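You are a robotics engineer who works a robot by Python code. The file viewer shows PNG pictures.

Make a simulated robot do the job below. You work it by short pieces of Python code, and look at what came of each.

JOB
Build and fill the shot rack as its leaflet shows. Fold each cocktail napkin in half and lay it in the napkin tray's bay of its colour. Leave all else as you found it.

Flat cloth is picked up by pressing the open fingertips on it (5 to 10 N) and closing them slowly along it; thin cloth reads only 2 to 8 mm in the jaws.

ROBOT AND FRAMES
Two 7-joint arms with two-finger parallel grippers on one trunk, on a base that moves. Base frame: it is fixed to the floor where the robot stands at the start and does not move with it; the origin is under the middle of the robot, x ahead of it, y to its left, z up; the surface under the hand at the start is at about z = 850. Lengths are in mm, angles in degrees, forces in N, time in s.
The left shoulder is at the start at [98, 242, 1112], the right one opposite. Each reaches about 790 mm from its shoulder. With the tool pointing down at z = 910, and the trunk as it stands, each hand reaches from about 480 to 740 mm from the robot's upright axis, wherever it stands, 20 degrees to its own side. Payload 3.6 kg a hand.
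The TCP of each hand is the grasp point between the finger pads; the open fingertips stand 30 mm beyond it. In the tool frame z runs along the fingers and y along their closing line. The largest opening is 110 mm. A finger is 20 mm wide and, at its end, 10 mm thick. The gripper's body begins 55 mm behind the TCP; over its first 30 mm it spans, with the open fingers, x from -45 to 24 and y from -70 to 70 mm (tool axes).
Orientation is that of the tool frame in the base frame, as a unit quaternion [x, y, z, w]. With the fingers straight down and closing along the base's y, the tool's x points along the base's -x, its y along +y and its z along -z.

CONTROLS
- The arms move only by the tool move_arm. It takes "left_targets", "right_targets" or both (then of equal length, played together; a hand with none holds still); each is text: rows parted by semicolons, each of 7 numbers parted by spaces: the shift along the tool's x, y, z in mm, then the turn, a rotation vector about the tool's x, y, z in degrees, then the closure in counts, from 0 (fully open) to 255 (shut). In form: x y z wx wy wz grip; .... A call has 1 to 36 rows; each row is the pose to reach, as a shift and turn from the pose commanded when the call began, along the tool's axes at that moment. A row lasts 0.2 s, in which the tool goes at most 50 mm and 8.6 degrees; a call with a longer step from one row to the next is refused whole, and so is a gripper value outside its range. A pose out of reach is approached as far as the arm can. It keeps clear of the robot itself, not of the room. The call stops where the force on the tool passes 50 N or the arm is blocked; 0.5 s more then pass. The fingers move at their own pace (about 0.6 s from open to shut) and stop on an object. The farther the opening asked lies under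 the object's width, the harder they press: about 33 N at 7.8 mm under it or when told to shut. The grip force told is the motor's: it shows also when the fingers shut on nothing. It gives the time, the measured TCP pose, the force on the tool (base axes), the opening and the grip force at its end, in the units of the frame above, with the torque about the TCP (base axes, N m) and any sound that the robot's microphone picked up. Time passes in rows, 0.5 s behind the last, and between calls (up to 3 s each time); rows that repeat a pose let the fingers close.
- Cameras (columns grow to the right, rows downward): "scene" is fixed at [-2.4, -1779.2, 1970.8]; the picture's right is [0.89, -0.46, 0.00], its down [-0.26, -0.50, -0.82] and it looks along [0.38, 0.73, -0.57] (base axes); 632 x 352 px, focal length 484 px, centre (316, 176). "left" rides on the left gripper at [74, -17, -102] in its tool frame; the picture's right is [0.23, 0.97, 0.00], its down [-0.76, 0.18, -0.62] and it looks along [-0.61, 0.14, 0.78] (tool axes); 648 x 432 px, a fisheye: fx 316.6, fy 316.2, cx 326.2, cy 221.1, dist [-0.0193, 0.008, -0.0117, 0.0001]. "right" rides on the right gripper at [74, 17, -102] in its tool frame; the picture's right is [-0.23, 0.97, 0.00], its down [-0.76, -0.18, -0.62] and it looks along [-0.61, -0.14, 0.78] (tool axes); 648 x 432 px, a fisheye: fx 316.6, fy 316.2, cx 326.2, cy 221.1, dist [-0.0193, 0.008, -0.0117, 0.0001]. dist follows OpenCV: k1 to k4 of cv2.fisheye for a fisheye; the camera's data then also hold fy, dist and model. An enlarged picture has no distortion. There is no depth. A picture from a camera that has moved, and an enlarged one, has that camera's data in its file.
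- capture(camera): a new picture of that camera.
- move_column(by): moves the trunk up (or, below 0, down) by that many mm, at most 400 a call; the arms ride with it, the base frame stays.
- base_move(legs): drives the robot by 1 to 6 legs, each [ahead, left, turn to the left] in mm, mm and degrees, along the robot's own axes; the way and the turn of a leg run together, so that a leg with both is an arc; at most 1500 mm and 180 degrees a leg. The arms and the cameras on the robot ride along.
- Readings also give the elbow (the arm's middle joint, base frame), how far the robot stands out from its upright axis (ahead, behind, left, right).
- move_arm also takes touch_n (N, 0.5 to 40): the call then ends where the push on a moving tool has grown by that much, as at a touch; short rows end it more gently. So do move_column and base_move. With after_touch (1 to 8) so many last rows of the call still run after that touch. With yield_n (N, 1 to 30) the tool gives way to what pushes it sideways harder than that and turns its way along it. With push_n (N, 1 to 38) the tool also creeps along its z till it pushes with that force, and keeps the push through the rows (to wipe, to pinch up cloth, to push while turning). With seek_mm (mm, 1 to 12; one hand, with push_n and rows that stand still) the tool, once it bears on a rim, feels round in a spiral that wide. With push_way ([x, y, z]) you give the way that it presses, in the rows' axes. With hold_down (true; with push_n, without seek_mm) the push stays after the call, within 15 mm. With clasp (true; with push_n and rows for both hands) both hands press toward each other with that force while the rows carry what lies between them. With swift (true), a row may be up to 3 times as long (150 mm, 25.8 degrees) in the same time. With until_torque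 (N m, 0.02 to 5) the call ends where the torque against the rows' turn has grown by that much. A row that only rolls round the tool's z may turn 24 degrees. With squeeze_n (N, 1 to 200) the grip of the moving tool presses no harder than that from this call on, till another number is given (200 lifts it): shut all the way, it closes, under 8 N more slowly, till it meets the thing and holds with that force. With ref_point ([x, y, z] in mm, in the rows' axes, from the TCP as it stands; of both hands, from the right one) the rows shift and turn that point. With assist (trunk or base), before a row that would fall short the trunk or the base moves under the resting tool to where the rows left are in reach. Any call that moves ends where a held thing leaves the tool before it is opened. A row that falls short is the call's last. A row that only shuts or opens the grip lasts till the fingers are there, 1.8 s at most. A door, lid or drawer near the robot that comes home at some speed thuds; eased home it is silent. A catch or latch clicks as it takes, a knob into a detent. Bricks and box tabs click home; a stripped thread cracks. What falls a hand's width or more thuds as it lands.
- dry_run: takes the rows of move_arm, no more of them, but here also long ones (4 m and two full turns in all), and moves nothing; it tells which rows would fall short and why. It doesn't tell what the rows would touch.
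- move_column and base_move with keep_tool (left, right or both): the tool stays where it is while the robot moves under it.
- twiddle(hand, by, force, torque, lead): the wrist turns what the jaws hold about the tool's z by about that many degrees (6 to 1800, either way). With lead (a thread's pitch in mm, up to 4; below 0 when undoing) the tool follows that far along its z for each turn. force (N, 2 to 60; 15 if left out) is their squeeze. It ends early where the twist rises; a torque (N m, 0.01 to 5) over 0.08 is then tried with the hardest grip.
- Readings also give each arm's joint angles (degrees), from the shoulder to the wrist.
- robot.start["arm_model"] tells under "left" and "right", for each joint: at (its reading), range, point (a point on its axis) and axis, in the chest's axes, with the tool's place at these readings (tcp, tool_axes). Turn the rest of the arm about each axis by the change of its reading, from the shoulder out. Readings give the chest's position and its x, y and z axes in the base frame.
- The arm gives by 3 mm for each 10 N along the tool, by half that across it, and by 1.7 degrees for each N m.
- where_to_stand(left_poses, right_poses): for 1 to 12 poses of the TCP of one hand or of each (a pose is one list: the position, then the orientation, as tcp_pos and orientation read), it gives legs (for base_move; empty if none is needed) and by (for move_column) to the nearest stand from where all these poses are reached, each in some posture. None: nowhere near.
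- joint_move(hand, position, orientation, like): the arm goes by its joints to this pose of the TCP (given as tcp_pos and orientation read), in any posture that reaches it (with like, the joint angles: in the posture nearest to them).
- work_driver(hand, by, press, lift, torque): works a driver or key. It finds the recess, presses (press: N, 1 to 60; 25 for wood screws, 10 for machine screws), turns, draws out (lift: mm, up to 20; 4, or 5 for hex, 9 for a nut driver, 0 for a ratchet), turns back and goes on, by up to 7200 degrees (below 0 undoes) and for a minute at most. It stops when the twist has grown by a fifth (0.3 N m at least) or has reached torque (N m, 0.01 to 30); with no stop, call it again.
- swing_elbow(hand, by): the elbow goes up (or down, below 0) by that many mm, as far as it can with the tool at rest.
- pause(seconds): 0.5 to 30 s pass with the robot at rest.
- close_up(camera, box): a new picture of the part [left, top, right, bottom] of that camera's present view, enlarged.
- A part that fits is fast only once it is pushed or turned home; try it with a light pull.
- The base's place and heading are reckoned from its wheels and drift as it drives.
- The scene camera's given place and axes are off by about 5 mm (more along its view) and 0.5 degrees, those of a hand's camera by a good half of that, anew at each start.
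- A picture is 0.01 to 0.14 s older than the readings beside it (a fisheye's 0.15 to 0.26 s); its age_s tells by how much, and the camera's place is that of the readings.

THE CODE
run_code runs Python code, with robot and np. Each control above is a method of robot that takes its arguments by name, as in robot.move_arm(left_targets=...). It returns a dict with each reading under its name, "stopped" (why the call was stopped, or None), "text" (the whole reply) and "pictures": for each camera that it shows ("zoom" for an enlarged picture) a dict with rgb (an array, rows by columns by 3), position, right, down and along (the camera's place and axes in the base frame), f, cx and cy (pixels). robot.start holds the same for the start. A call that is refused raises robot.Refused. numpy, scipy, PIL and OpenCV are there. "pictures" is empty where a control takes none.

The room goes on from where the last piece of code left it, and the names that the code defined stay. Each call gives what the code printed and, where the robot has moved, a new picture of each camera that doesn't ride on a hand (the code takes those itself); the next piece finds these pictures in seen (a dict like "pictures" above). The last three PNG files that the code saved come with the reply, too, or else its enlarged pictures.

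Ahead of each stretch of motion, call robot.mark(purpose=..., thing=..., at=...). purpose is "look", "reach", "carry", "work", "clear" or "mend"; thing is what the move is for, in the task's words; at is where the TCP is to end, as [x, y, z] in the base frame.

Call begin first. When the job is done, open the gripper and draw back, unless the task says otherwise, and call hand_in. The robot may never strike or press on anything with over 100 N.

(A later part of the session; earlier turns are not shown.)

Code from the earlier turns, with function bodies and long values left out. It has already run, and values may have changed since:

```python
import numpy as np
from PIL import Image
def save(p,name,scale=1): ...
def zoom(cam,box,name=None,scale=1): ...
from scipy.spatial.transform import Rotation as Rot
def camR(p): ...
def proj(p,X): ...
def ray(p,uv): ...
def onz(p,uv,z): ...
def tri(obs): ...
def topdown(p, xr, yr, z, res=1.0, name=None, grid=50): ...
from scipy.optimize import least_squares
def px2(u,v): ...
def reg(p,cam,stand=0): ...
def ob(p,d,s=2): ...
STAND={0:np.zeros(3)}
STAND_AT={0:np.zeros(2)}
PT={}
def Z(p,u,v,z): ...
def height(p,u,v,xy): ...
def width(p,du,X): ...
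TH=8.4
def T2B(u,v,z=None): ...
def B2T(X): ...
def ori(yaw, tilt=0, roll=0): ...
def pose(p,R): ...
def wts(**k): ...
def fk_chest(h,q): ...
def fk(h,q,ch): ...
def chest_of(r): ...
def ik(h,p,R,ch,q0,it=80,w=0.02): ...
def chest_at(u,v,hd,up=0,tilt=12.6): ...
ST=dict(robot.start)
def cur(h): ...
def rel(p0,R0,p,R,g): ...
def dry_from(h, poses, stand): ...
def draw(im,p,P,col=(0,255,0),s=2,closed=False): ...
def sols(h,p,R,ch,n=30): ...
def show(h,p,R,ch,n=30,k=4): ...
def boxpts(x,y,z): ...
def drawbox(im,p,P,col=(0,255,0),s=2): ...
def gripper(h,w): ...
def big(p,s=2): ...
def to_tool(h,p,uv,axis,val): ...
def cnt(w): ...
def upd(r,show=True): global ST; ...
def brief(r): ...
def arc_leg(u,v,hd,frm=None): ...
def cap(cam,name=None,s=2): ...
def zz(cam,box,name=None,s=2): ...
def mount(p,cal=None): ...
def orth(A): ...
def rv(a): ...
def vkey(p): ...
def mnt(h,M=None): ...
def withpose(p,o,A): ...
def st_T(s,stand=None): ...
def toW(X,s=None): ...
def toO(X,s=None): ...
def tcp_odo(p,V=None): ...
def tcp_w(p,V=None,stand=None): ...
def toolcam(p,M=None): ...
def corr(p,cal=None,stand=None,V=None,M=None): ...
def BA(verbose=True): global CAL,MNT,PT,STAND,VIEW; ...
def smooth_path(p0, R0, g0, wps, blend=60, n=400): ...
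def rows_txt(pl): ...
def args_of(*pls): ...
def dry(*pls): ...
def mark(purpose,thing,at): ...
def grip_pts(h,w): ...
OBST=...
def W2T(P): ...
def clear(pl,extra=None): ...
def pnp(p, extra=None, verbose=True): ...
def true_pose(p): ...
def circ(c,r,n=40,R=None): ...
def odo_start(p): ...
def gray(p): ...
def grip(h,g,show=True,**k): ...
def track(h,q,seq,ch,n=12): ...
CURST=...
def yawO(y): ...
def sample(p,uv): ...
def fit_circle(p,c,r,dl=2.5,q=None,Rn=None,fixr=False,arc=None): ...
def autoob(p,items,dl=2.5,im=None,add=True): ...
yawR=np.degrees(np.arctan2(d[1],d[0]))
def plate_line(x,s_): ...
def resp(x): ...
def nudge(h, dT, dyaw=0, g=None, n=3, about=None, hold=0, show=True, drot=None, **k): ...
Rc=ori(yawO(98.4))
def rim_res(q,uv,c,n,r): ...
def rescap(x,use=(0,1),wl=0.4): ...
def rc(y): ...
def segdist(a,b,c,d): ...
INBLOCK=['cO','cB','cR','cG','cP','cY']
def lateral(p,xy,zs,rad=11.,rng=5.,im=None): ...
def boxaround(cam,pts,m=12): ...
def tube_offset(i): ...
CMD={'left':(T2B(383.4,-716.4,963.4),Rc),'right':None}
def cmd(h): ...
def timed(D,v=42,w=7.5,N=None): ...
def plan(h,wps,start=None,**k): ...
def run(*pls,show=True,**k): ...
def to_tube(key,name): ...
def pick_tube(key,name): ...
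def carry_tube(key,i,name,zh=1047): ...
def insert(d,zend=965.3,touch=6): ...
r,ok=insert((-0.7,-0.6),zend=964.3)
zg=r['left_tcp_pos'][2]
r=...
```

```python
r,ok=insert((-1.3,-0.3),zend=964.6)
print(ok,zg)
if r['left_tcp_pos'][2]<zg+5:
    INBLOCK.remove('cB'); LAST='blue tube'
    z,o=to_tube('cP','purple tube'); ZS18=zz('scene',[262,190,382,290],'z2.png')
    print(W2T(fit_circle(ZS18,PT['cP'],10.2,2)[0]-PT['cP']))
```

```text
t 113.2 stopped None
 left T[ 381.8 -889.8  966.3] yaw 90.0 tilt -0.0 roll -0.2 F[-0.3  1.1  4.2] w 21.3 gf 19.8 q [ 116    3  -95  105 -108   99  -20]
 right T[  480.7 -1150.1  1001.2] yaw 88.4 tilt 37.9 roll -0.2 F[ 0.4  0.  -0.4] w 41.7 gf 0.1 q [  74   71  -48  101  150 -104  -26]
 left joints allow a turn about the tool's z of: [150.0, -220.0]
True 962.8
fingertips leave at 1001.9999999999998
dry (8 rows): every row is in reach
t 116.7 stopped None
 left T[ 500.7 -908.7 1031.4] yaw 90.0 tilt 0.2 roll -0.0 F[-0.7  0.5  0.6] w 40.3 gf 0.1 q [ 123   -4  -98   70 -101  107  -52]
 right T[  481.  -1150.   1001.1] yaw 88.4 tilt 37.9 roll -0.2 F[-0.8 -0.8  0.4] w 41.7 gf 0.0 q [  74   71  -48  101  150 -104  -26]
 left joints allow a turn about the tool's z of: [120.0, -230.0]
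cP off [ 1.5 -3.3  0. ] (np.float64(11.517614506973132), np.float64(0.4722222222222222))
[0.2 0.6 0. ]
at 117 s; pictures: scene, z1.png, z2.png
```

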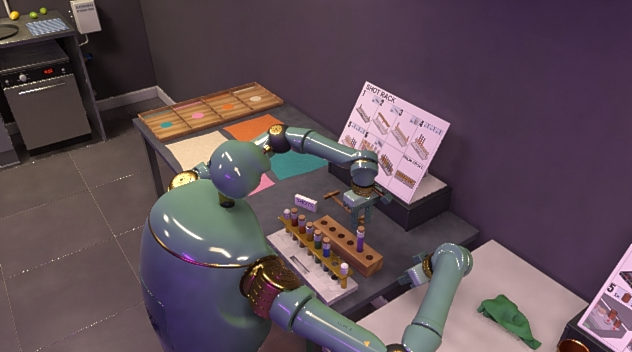

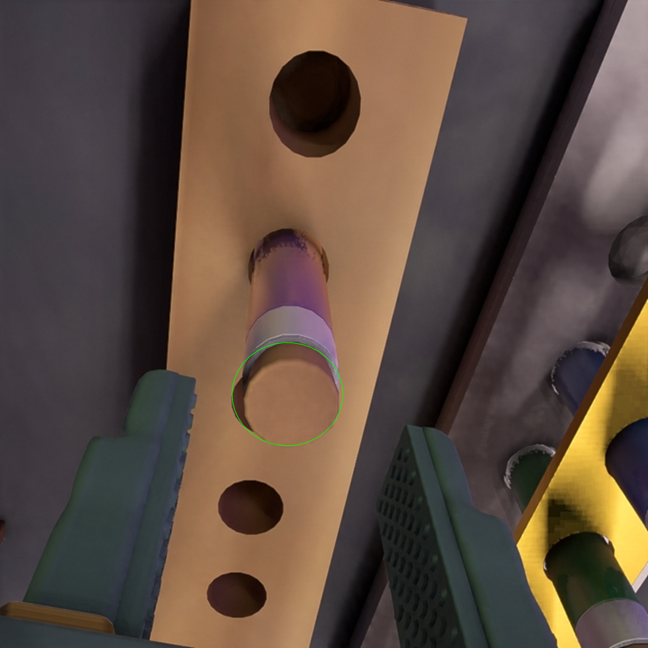

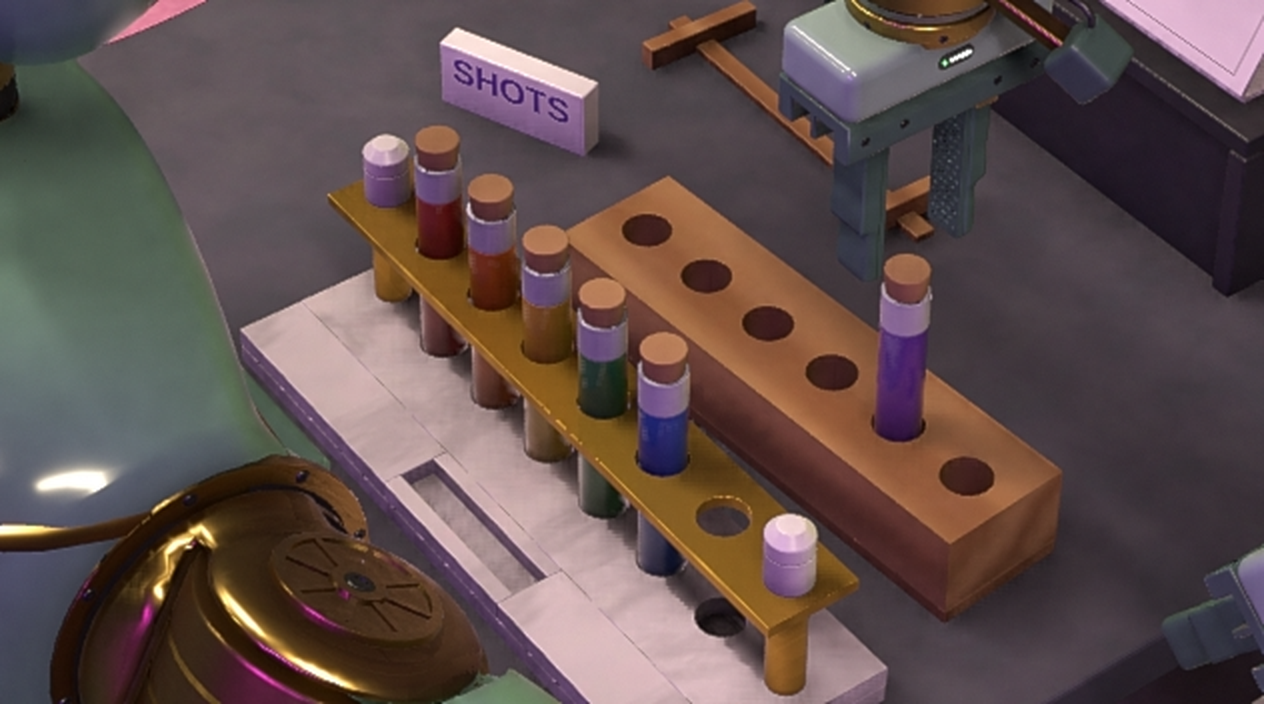

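```python
r=pick_tube('cP','purple tube'); print(r['left_grip_width'],r['left_force'],r['stopped'],B2T(r['left_tcp_pos']),B2T(CMD['left'][0])); zg=r['left_tcp_pos'][2]
if 18<r['left_grip_width']<24 and r['stopped'] is None:
    r=carry_tube('cP',6,'purple tube'); d=tube_offset(6); print('cmd',B2T(CMD['left'][0]))
```

```text
21.2 [-0.5, -0.6, 0.9] None [ 500.  -908.8  964.5] [ 501.1 -909.6  963. ]
room to tubes 19, leaves block at z 919, over plate z 939
dry (9 rows): every row is in reach
t 121.0 stopped None
 left T[ 380.1 -934.1 1047. ] yaw 90.0 tilt 0.2 roll -0.0 F[-0.7 -0.1 -0.5] w 21.2 gf 19.4 q [ 125   -5  -90   91 -101  107  -28]
 right T[  480.9 -1149.8  1001. ] yaw 88.4 tilt 37.9 roll -0.2 F[-0.1 -0.3 -0.3] w 41.7 gf 0.0 q [  74   71  -48  101  150 -104  -26]
 left joints allow a turn about the tool's z of: [140.0, -230.0]
view [ 0.56 -0.27  0.78 -0.08  0.03  0.02] [('q6', 0.2)]
tube offset [-1.9 -0.5] radii 11.099999999999998 11.099999999999998 tcp offset [ -1.6   0.6 120.4]
cmd [ 382.2 -935.  1047. ]
at 121 s; pictures: scene, z1.png
```

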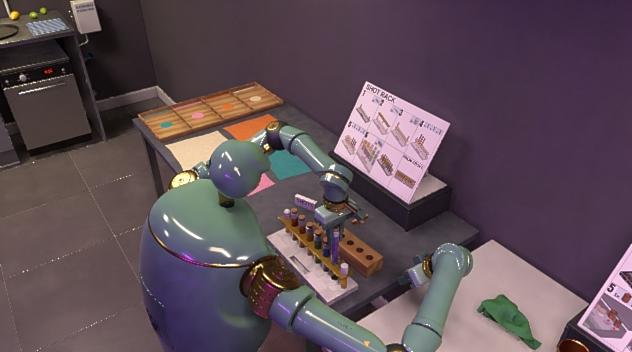

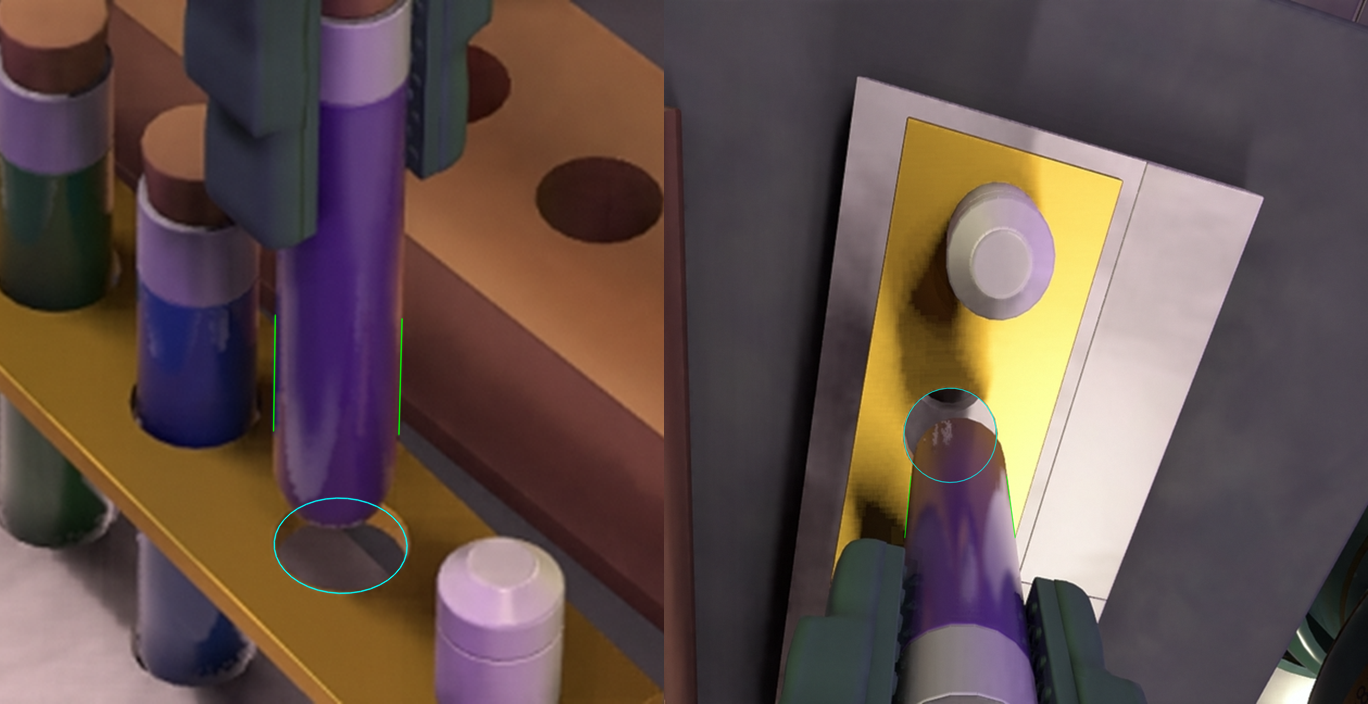

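```python
r,ok=insert((-1.3,0.2),zend=965.3)
print(ok,zg)
SG=np.mean([PT[k] for k in ('gNL','gNR','gFL','gFR')],0); d=PT['gNL']+PT['gFL']-PT['gNR']-PT['gFR']; yawS=np.degrees(np.arctan2(d[1],d[0]))-90
SL=np.mean([PT[k] for k in ('sNL','sNR','sFL','sFR')],0); print(B2T(SG),yawS-TH,B2T(SL),np.linalg.norm(PT['gNL']-PT['gNR']),np.linalg.norm(PT['gNL']-PT['gFL']),np.linalg.norm(PT['sNL']-PT['sNR']),np.linalg.norm(PT['sNL']-PT['sFL']))
OBST['tubes']=((369,393),(-951,-707),(848,993)); OBST['plate']=((356,406),(-1004,-653),(920,928)); OBST['block']=((450,540),(-990,-708),(848,898))
def dry_poses(h,seq):
    p0,R0=cmd(h); r=robot.dry_run(**{h+'_targets':'; '.join(rel(p0,R0,p,R,0) for p,R in seq)}); return r['text']
for flip,T in ((0,0),(0,10),(1,10),(1,15),(1,22)):
    o=lambda y: ori(yawO(y)+180*flip,-T if flip else T)
    Ra,Rb=o(yawS),o(yawR-90); ga=toO(SG+[0,0,-12])-20*Ra.apply([0,0,1]); gb=toO(np.r_[SL[:2],857.3+26])-20*Rb.apply([0,0,1])
    p0,_=cmd('left')
    print(flip,T,dry_poses('left',[(p0+[0,0,85],Rc),(ga+[0,0,160],Ra),(ga,Ra),(ga+[0,0,80],Ra),(gb+T2B(-10,200,90),Rb),(gb+[0,0,30],Rb),(gb,Rb)]))
    clear(dict(h='left',D=[(gb,Rb,20)]))
```

```text
t 124.9 stopped None
 left T[ 382.1 -934.2  965.2] yaw 90.0 tilt 0.1 roll -0.1 F[0.3 0.2 4. ] w 21.2 gf 20.0 q [ 116   -5  -96   95 -107   99  -22]
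 right T[  480.7 -1150.   1001.2] yaw 88.4 tilt 37.9 roll -0.2 F[0.9 0.1 0.1] w 41.7 gf 0.1 q [  74   71  -48  101  150 -104  -26]
 left joints allow a turn about the tool's z of: [150.0, -220.0]
True 964.5
[ 521.  -578.7  886.1] 22.263428426675652 [ 324.3 -828.7  866.8] 89.38258480736025 15.932599094029232 91.53329466254455 18.16553658372561
0 0 left hand would fall short: row 5, 6 (row 5: joint 4 at its end (1 is at the shoulder); short by 12.0 mm and 1.0 degrees; another posture of the arm reaches the last pose; with assist the robot looks for a place from which the rows are in reach)
room {'table': 25, 'box': 354, 'leaflet': 373, 'tubes': 0, 'postL': 85, 'postR': 86, 'white': 205, 'capL': 83, 'capR': 83, 'plate': 20, 'block': 109}
0 10 left hand would fall short: row 5, 6, 7 (row 5: joint 4 at its end (1 is at the shoulder); short by 54.0 mm and 5.0 degrees; the last pose is in reach with the trunk moved by 50.0 mm; with assist the robot looks for a place from which the rows are in reach)
room {'table': 23, 'box': 370, 'leaflet': 389, 'tubes': 16, 'postL': 87, 'postR': 87, 'white': 205, 'capL': 86, 'capR': 86, 'plate': 26, 'block': 114}
1 10 left hand would fall short: row 5, 6 (row 5: joint 4 at its end (1 is at the shoulder); short by 53.0 mm and 5.0 degrees; another posture of the arm reaches the last pose; with assist the robot looks for a place from which the rows are in reach)
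room {'table': 23, 'box': 327, 'leaflet': 341, 'tubes': 12, 'postL': 87, 'postR': 87, 'white': 205, 'capL': 86, 'capR': 86, 'plate': 26, 'block': 114}
1 15 left hand would fall short: row 5, 6 (row 5: joint 4 at its end (1 is at the shoulder); short by 73.0 mm and 7.0 degrees; another posture of the arm reaches the last pose; with assist the robot looks for a place from which the rows are in reach)
room {'table': 23, 'box': 339, 'leaflet': 352, 'tubes': 18, 'postL': 87, 'postR': 88, 'white': 205, 'capL': 87, 'capR': 88, 'plate': 28, 'block': 113}
1 22 left hand would fall short: row 5, 6, 7 (row 5: joint 4 at its end (1 is at the shoulder); short by 100.0 mm and 10.0 degrees; the last pose is in reach with the trunk moved by 150.0 mm; with assist the robot looks for a place from which the rows are in reach)
room {'table': 22, 'box': 357, 'leaflet': 369, 'tubes': 27, 'postL': 88, 'postR': 89, 'white': 204, 'capL': 89, 'capR': 89, 'plate': 32, 'block': 113}
at 125 s; pictures: scene
```

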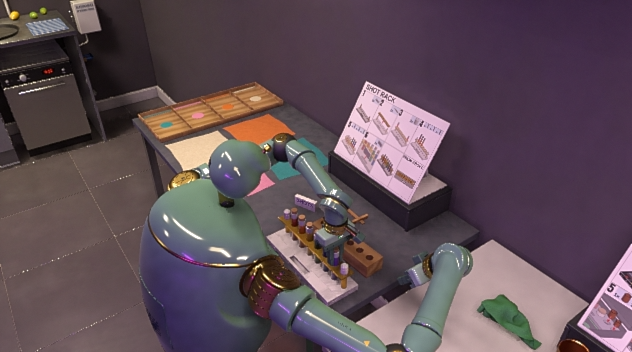

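```python
INBLOCK.remove('cP')
TS=12
Ra=ori(yawO(yawS),TS); Rb=ori(yawO(yawR-90),TS); za=Ra.apply([0,0,1]); ga=toO(SG+[0,0,-12])-20*za
mark('clear','purple tube',cmd('left')[0]+[0,0,80]); r=grip('left',cnt(40),show=False)
p0,_=cmd('left')
pl=plan('left',[(np.r_[p0[:2],1050],Rc,cnt(40)),(ga+T2B(-10,-60,130),ori(8.4+35,8),0),(ga+[0,0,58],Ra,0),(ga+[0,0,50],Ra,0)],blend=30); clear(pl)
pl2=plan('left',[(ga,Ra,0)],start=(ga+[0,0,50],Ra)); pl2['D']=[(a,b,0) for a,b,c in pl2['D']]; clear(pl2)
if dry(pl):
    mark('reach','SHOTS sign of the shot rack',ga); r=run(pl); print(B2T(ga+[0,0,50]))
    ZL13=zz('left',[200,70,460,250],'z1.png'); ZS19=zz('scene',[262,180,382,290],'z2.png')
```

```text
room {'table': 64, 'box': 165, 'leaflet': 184, 'tubes': 7, 'postL': 67, 'postR': 26, 'white': 168, 'capL': 52, 'capR': 22, 'plate': 5, 'block': 51}
room {'table': 14, 'box': 165, 'leaflet': 186, 'tubes': 54, 'postL': 40, 'postR': 320, 'white': 446, 'capL': 32, 'capR': 316, 'plate': 39, 'block': 57}
dry (15 rows): every row is in reach
t 129.5 stopped None
 left T[ 516.5 -574.3  943.8] yaw 22.4 tilt 12.0 roll 0.0 F[-0.3  0.5  0.1] w 110.0 gf 0.0 q [ 126   50 -118  112 -117   88 -123]
 right T[  480.8 -1149.9  1001.2] yaw 88.4 tilt 37.9 roll -0.2 F[-1.6 -1.8  0.7] w 41.7 gf 0.0 q [  74   71  -48  101  150 -104  -26]
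 left joints allow a turn about the tool's z of: [50.0, -320.0]
[ 518.  -576.2  943.7]
at 129 s; pictures: scene, z1.png, z2.png
```

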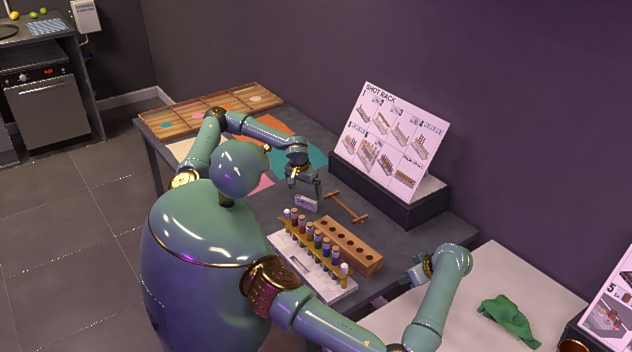

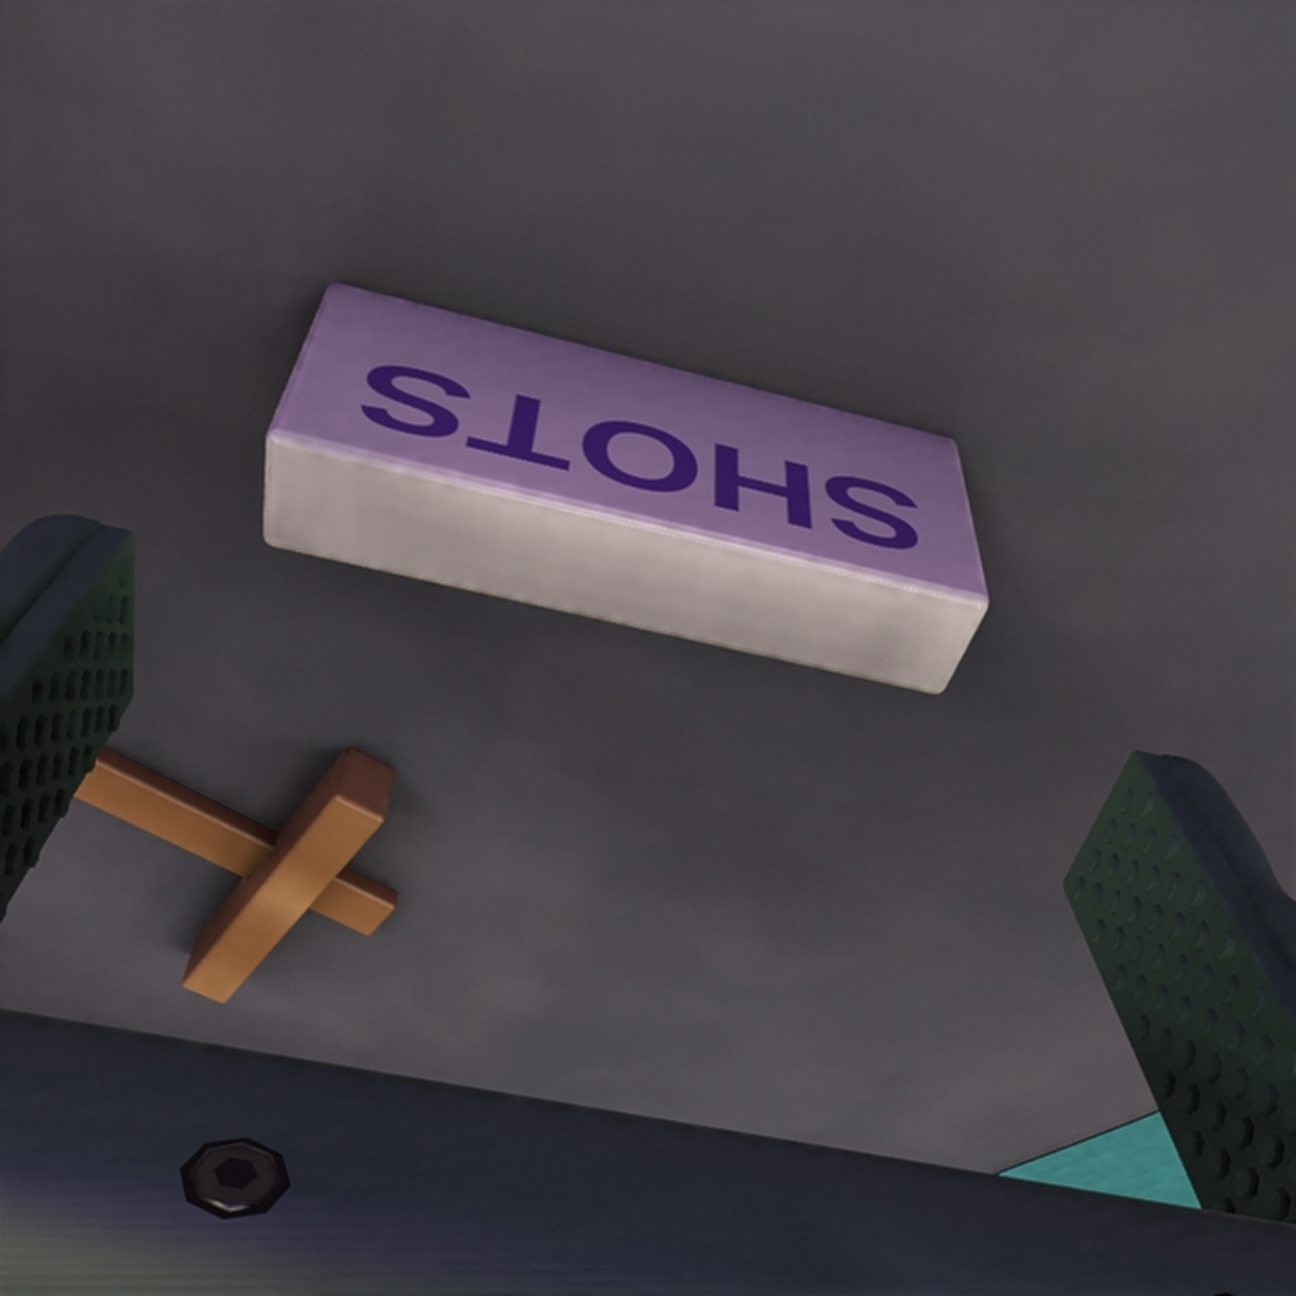

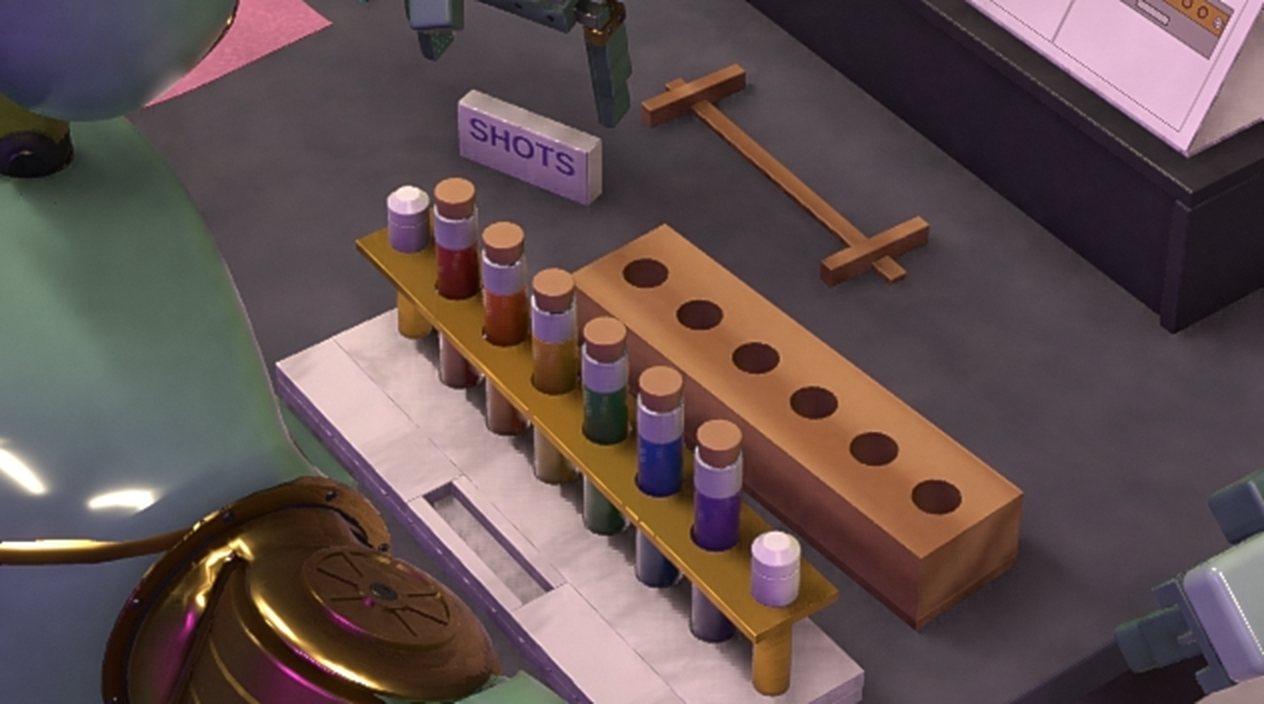

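```python
for k,uv in dict(gNR=(266,435),gFR=(263,545),gFL=(941,696),gNL=(990,603)).items(): print(k,W2T(Z(ZL13,*uv,PT[k][2])-PT[k]))
pl=plan('left',[(ga+T2B(0.7,-0.7,0),Ra)],v=26); pl['rows']+=[(pl['rows'][-1][0],Ra,cnt(83.5))]
r=run(pl); ZL14=zz('left',[170,90,490,270],'z1.png')
if 85<r['left_grip_width']<92 and r['stopped'] is None:
    p0,_=cmd('left'); pl=plan('left',[(p0+[0,0,35],Ra),(p0+T2B(-10,10,75),ori(8.4+10,TS))],blend=20)
    mark('carry','SHOTS sign of the shot rack',toO(np.r_[SL[:2],903]))
    if dry(pl): r=run(pl,show=False); print(r['left_grip_width'])
```

```text
gNR [1.9 0.3 0. ]
gFR [2.2 0.2 0. ]
gFL [1.8 0.2 0. ]
gNL [2.3 0.6 0. ]
t 131.6 stopped None
 left T[ 517.9 -575.6  895.2] yaw 22.4 tilt 11.9 roll 0.1 F[-0.1 -0.1  0.2] w 89.4 gf 20.0 q [ 120   49 -119  111 -121   83 -119]
 right T[  480.9 -1149.9  1001.1] yaw 88.4 tilt 37.9 roll -0.2 F[-0.1 -0.8 -0.3] w 41.7 gf 0.0 q [  74   71  -48  101  150 -104  -26]
 left joints allow a turn about the tool's z of: [60.0, -320.0]
dry (5 rows): every row is in reach
89.4
at 133 s; pictures: scene, z1.png
```

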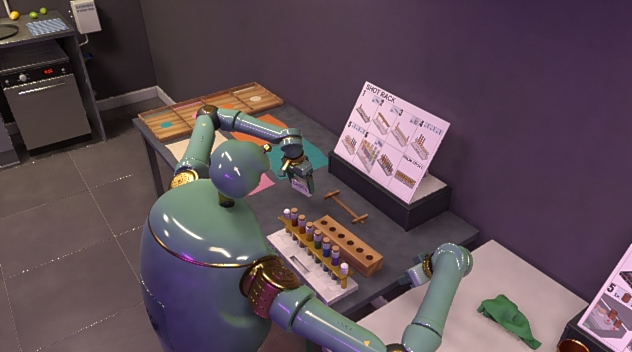

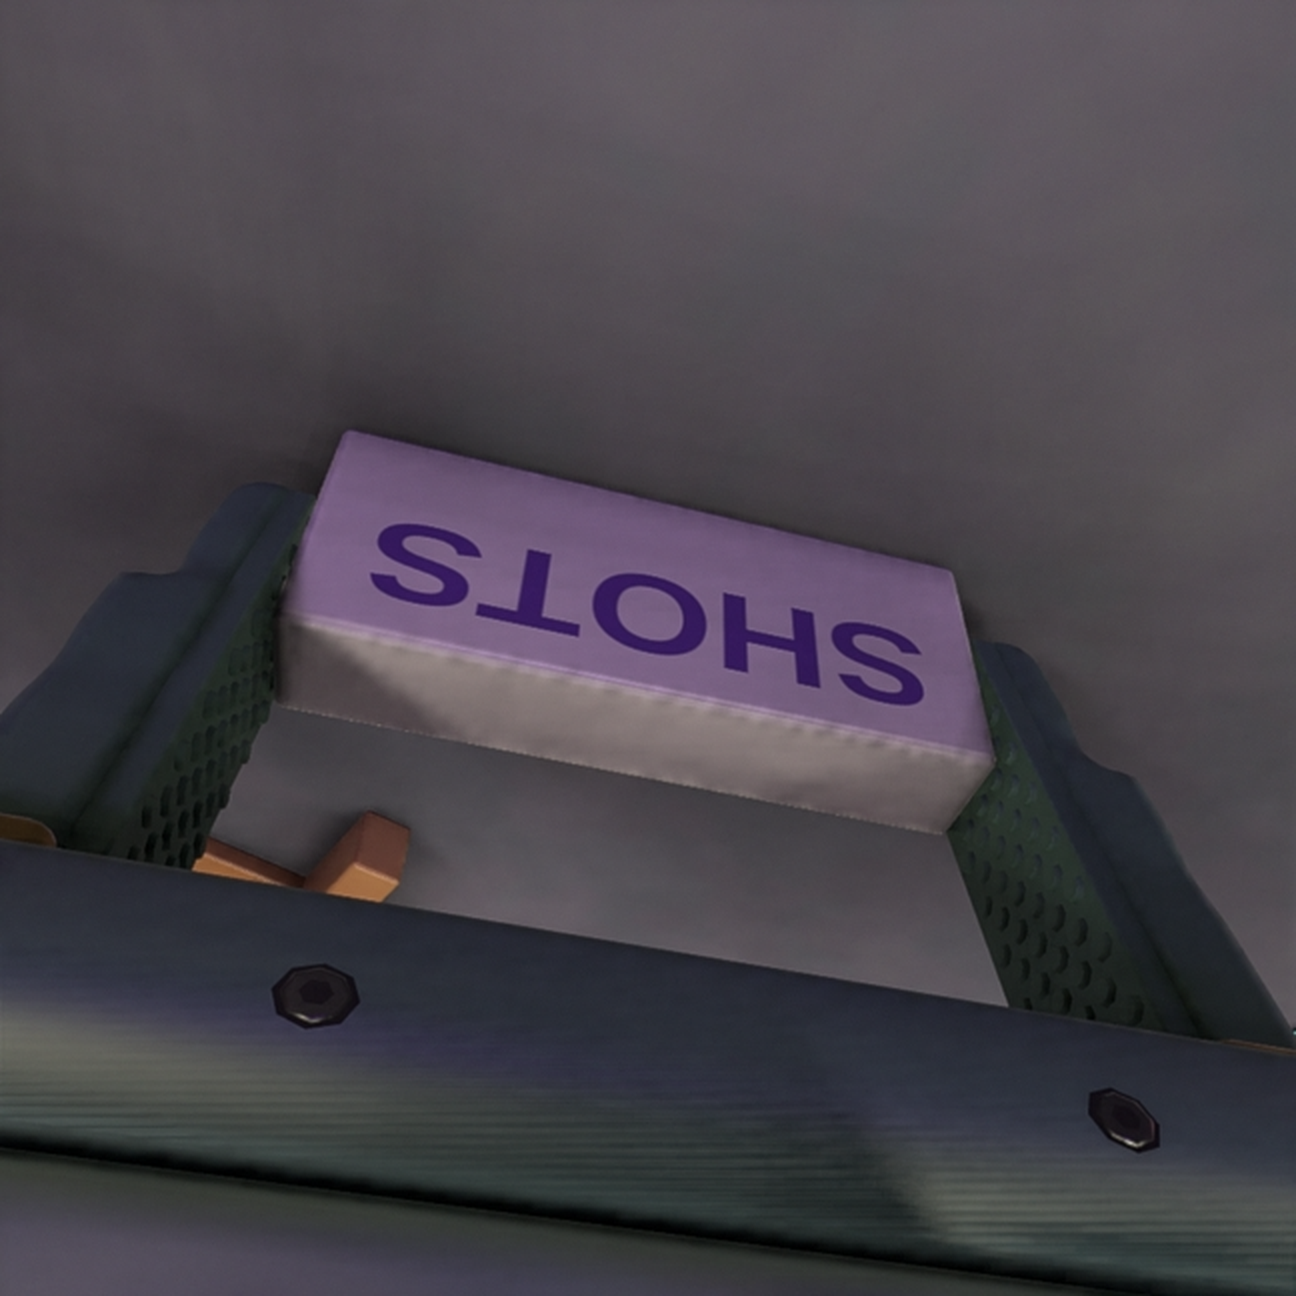

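```python
def drive(u,v,hd=8.4,**k):
    global CURST
    x0,y0,h0=ST['robot x, y, heading']; s=STAND[CURST]
    tgt=B2T(toO(T2B(u,v,0))); leg=arc_leg(tgt[0],tgt[1],hd-s[2])
    r=upd(robot.base_move(legs=[leg],**k)); x,y,h=r['robot x, y, heading']
    w=toW([x,y,0]); CURST+=1; STAND_AT[CURST]=np.array([x,y]); STAND[CURST]=np.r_[w[:2]-[x,y],s[2]]
    CMD['left']=CMD['right']=None
    print('leg',np.round(leg,1),'now',B2T(w),h+s[2]); return r
r=drive(-200,-795)
L15=cap('left','l.png')
```

```text
t 135.0 stopped None
 left T[ 314.7 -529.2  968.9] yaw 9.9 tilt 12.2 roll -0.1 F[ 1.3 -0.1 -1.1] w 89.4 gf 19.6 q [ 131   54 -118  115 -114   89 -138]
 right T[  285.9 -1112.7   999.5] yaw 88.1 tilt 37.9 roll -0.2 F[-0.1 -0.2  0.2] w 41.7 gf 0.1 q [  74   71  -48  101  150 -104  -26]
leg [-199.6   38.9   -0.2] now [-194.5 -800.7    0. ] 8.250576858725612
at 135 s; pictures: scene, l.png
```

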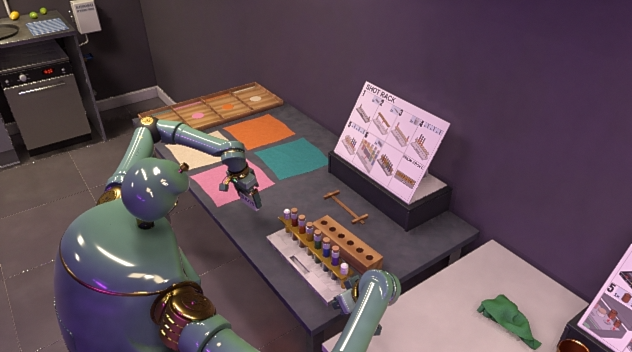

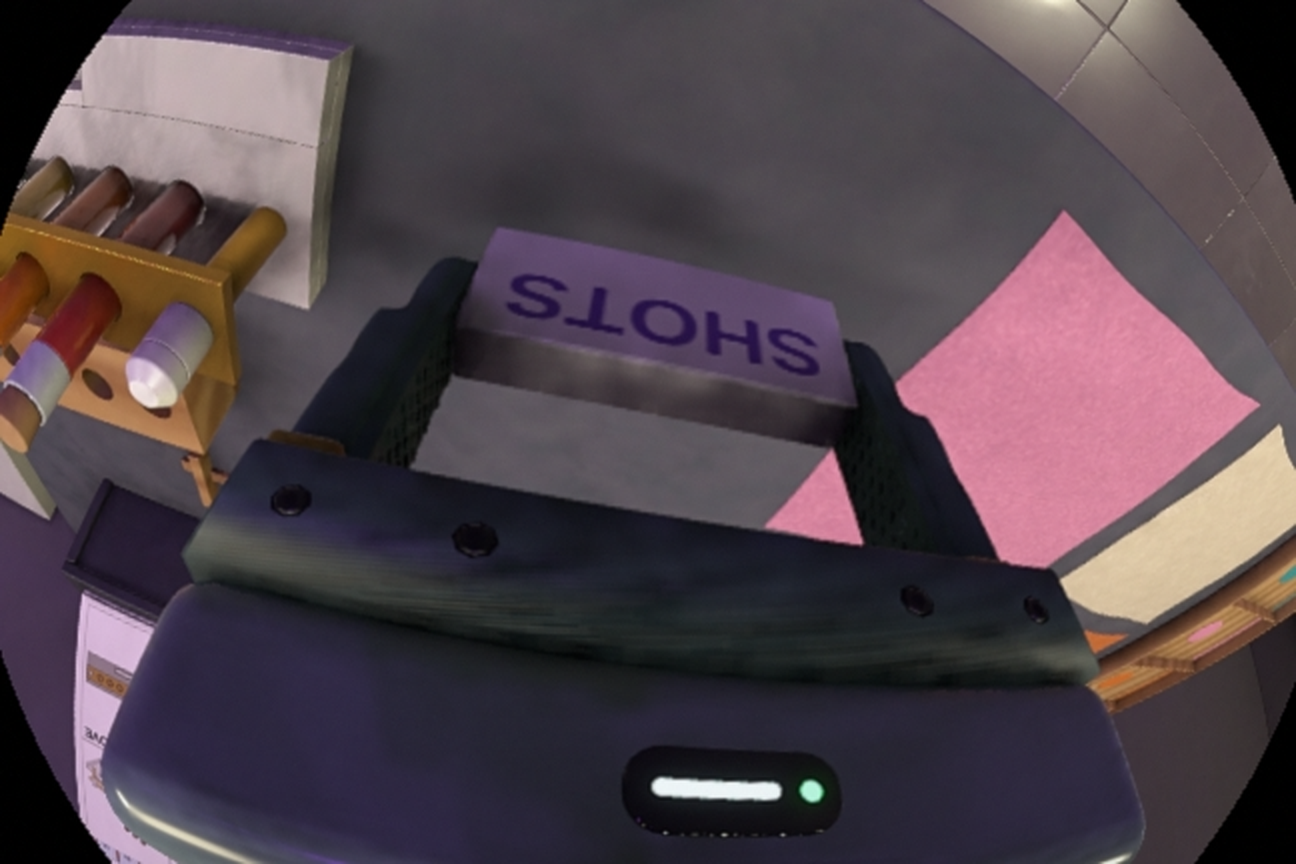

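```python
print(OBST); print(list(PT.keys())); print(STAND, STAND_AT)
L16=cap('left','L16.png'); S16=cap('scene','S16.png')
print(ST['text'])
```

```text
{'table': ((215, 935), (-1046, 700), (800, 848.5)), 'box': ((722, 935), (-902, -452), (848, 947)), 'leaflet': ((742, 895), (-878, -454), (947, 1210)), 'tubes': ((369, 393), (-951, -707), (848, 993)), 'postL': ((371, 390), (-684, -664), (848, 944)), 'postR': ((371, 390), (-994, -974), (848, 944)), 'white': ((213, 935), (-2000, -1095), (800, 850)), 'capL': ((369, 393), (-686, -662), (927, 960)), 'capR': ((369, 393), (-996, -972), (927, 960)), 'plate': ((356, 406), (-1004, -653), (920, 928)), 'block': ((450, 540), (-990, -708), (848, 898))}
['bFL', 'bFR', 'bNL', 'bNR', 'cap1', 'crFL', 'crFR', 'crNL', 'crNR', 'h1', 'h2', 'h3', 'h4', 'h5', 'h6', 'orFL', 'orNL', 'orNR', 'pinkFL', 'pinkFR', 'pinkNL', 'pinkNR', 'plL', 'plR', 'sFL', 'sFR', 'sNL', 'sNR', 'tealNL', 'tealNR', 'tipL', 'tipR', 'cB', 'cG', 'cO', 'cP', 'cR', 'cY', 'gFL', 'gFR', 'gNL', 'gNR', 'kNL', 'kNR', 'p1', 'p2', 'p5', 'p6', 'cap2', 'p3', 'p4', 'q1', 'q2', 'q3', 'q4', 'q5', 'q6', 'qL', 'qR']
{0: array([0., 0., 0.]), 1: array([-1.2, -3.8,  0.1]), 2: array([-0.5, -3.8, -0. ]), 3: array([-0.5, -3.6, -0. ])} {0: array([0., 0.]), 1: array([ 100.6, -694.6]), 2: array([ 121.9, -820.9]), 3: array([ -74.9, -816.9])}
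t: 135.0
left_tcp_pos: [388.6, -477.6, 968.9]
left_orientation: [-0.158, 0.982, 0.016, 0.105]
left_force: [1.3, -0.1, -1.1]
left_wrist_torque: [0.0, 0.0, -0.03]
left_grip_width: 89.4
left_grip_force: 19.6
left_joint angles: [130.6, 53.9, -117.8, 114.6, -114.4, 88.8, -138.1]
left_elbow: [135.4, -299.7, 1201.6]
right_tcp_pos: [445.4, -1059.0, 999.5]
right_orientation: [0.705, -0.63, -0.241, -0.217]
right_force: [-0.1, -0.2, 0.2]
right_wrist_torque: [0.02, 0.02, -0.04]
right_grip_width: 41.7
right_grip_force: 0.1
right_joint angles: [73.9, 71.2, -48.5, 101.2, 149.6, -104.4, -25.8]
right_elbow: [209.2, -1307.9, 1073.3]
trunk travel left (down, up): [-234.0, 529.0]
robot x, y, heading: [-74.9, -816.9, 8.3]
stands out: [542.0, 326.0, 552.0, 600.0]
chest position: [1.4, -802.2, 1120.2]
chest axes: [[0.9667, 0.14, -0.2141], [-0.1433, 0.9897, 0.0001], [0.2119, 0.0306, 0.9768]]
at 135 s; pictures: L16.png, S16.png
```

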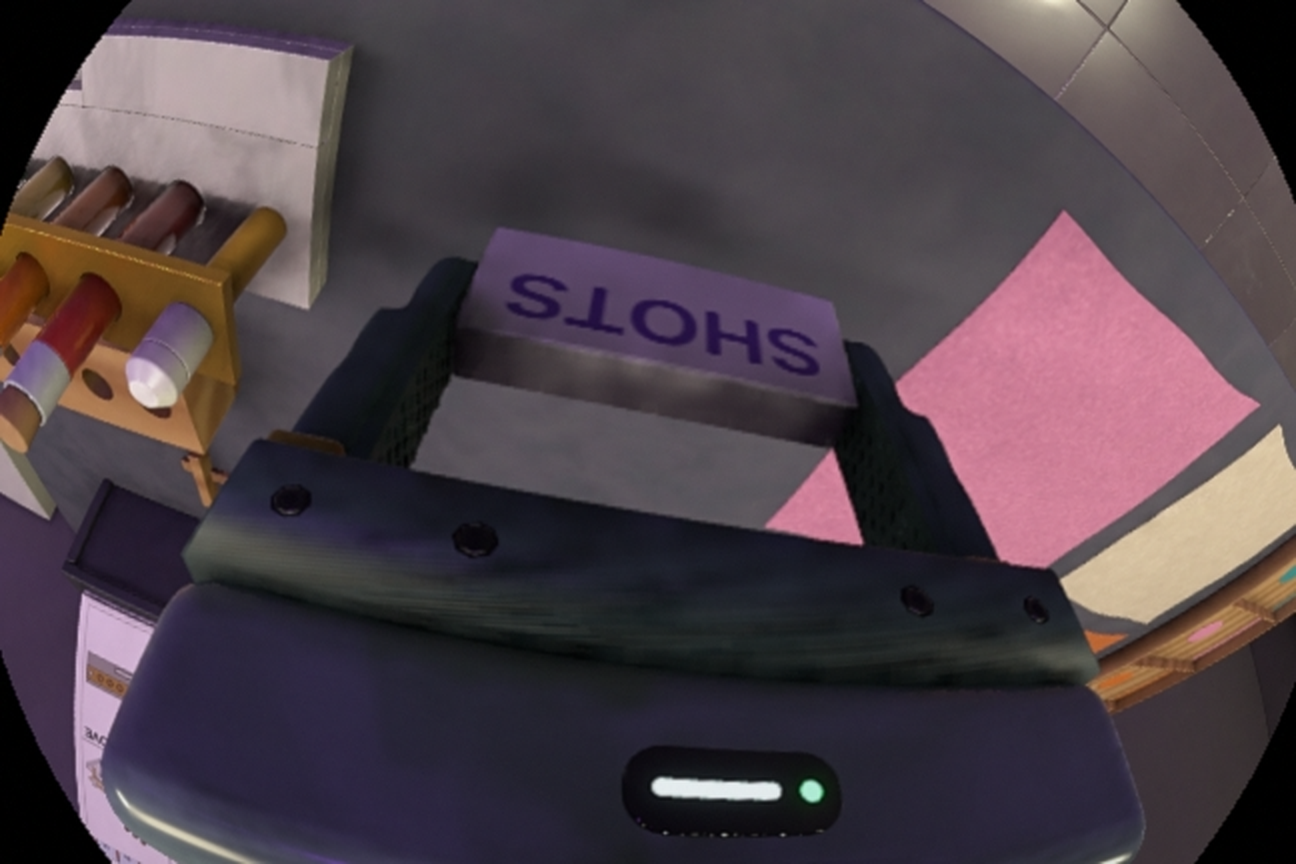

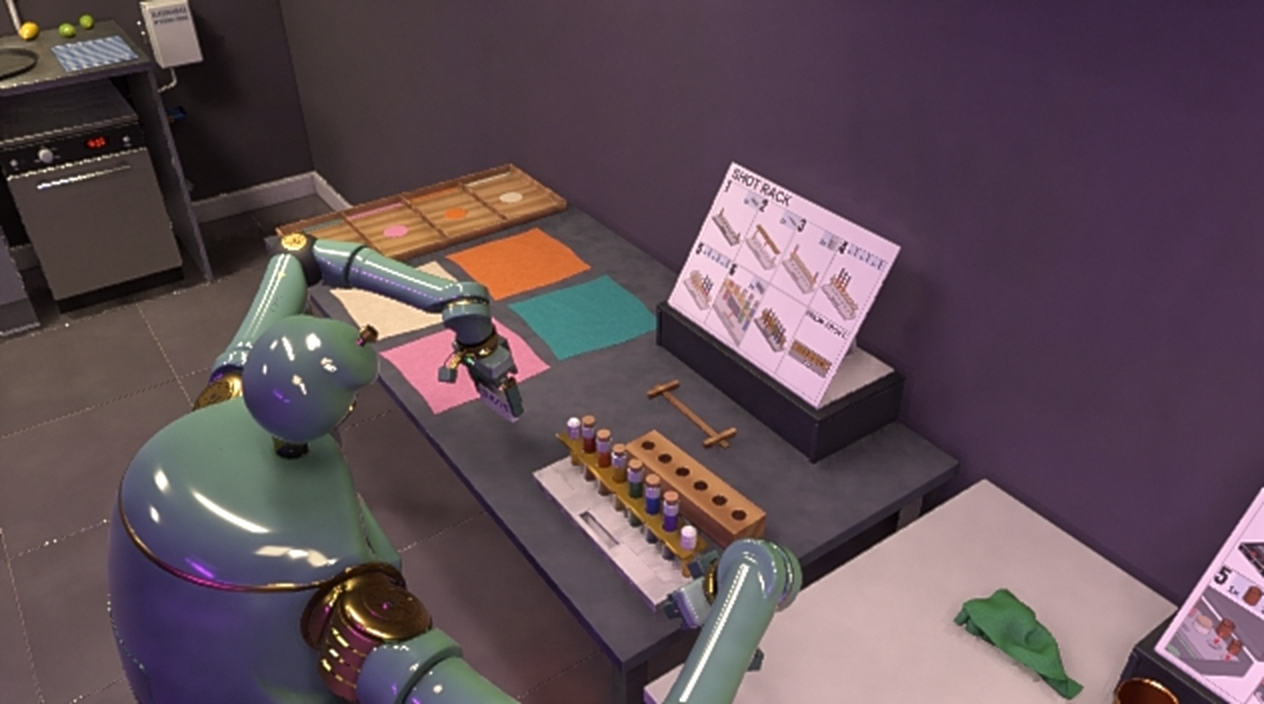

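```python
ZL16=zz('left',[200,90,460,250],'ZL16.png')
print(yawR,SL,W2T(np.r_[SL[:2],866.8]),[ (k,W2T(PT[k])) for k in ('sNL','sNR','sFL','sFR','bNL','bNR','bFL','bFR')])
```

```text
98.41371966005943 [ 441.8 -772.5  866.8] [ 324.3 -828.7  866.8] [('sNL', array([ 315. , -783.1,  866.8])), ('sNR', array([ 315.3, -874.6,  866.7])), ('sFL', array([ 333.2, -782.8,  866.8])), ('sFR', array([ 333.4, -874.5,  866.7])), ('bNL', array([ 306.5, -653.6,  866.7])), ('bNR', array([  306.2, -1003.9,   866.9])), ('bFL', array([ 421.4, -653.4,  866.9])), ('bFR', array([  421.5, -1004.1,   866.9]))]
at 135 s; pictures: ZL16.png
```

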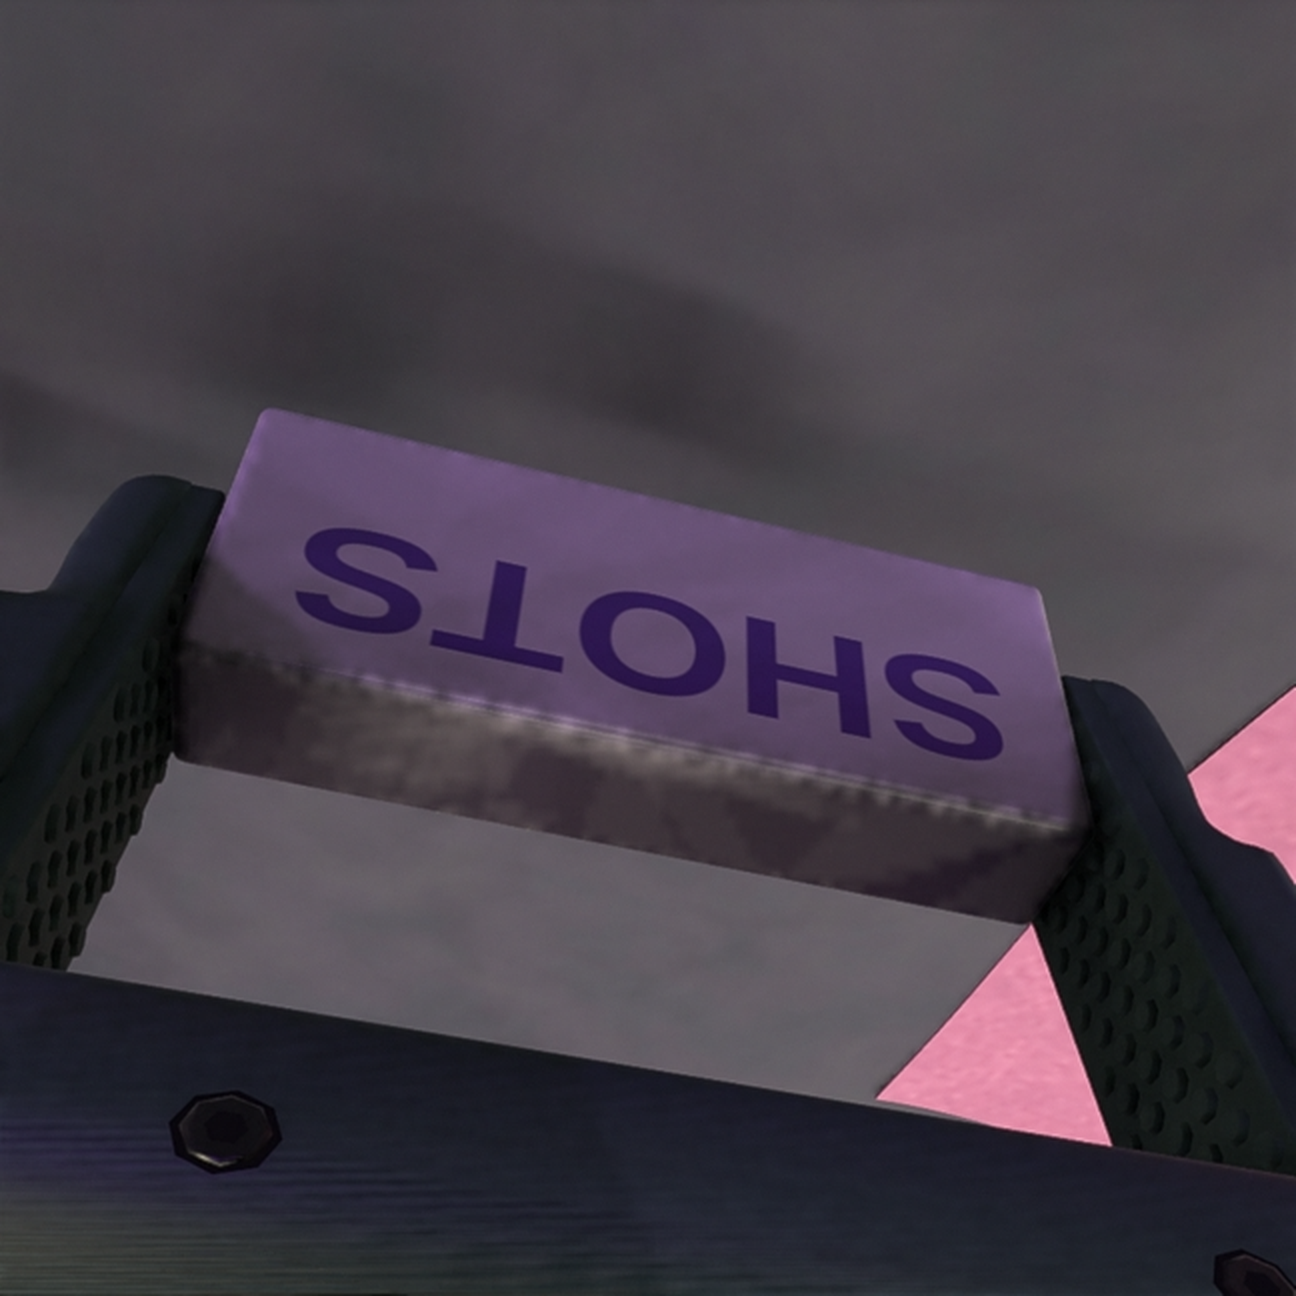

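```python
o_,A_=mnt('left')
def toolview(p):
    # camera in tool frame for this (zoom) picture
    q=corr(p); t,R=tcp_w(p); return withpose(p,R.T@(np.asarray(q['position'])-t),camR(q)@R)
tv=toolview(ZL16)
# sign frame: x toward robot (front face +8), y to the left, z down (tool like)
obs={(8,-45,19):(262,405),(8,45,19):(1042,590),(8,-45,-19):(178,642),(8,45,-19):(1092,830),(-8,-45,-19):(172,758),(-8,45,-19):(1032,925)}
def sgn(x,P): return Rot.from_rotvec(np.radians(x[3:6])).apply(np.array(P,float))+x[:3]
def res(x):
    r=[(proj(tv,sgn(x,k))-px2(*v))/1.5 for k,v in obs.items()]
    return np.r_[np.concatenate(r),x[1]/0.3,x[3]/0.3,x[5]/0.3]
s=least_squares(res,[0,0,27,0,-12,0]); print(s.x,np.round(s.fun,1)); SGN=s.x
im=big(ZL16) if False else np.array(Image.open('ZL16.png'))
# drift check
im=np.array(Image.open('L16.png'))
for n in ['bNL','bFL','pinkNR','pinkNL','pinkFR','sNL','sFL']:
    print(n,(proj(corr(L16),PT[n])+0.5)*2-0.5)
ZL16b=zz('left',[20,0,200,180],'ZL16b.png')
im=np.array(Image.open('ZL16b.png'))
draw(im,ZL16b,[PT[n] for n in ('bNL','bFL','bFR','bNR')],closed=True); draw(im,ZL16b,[PT[n] for n in ('sNL','sFL','sFR','sNR')],closed=True)
Image.fromarray(im).save('ZL16b.png')
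```

```text
[ 0.7  0.3 29.   0.  12.7  0.2] [ 0.4  0.8  0.5 -0.7 -2.1 -1.   1.4 -0.3  1.3  1.  -2.5  0.   1.2  0.1  0.7]
bNL [334.9  52.5]
bFL [312.2 305.8]
pinkNR [1072.9  207.9]
pinkNL [1265.   403.8]
pinkFR [770.4 526.8]
sNL [83.  45.9]
sFL [82.9 83.4]
at 135 s; pictures: ZL16b.png
```

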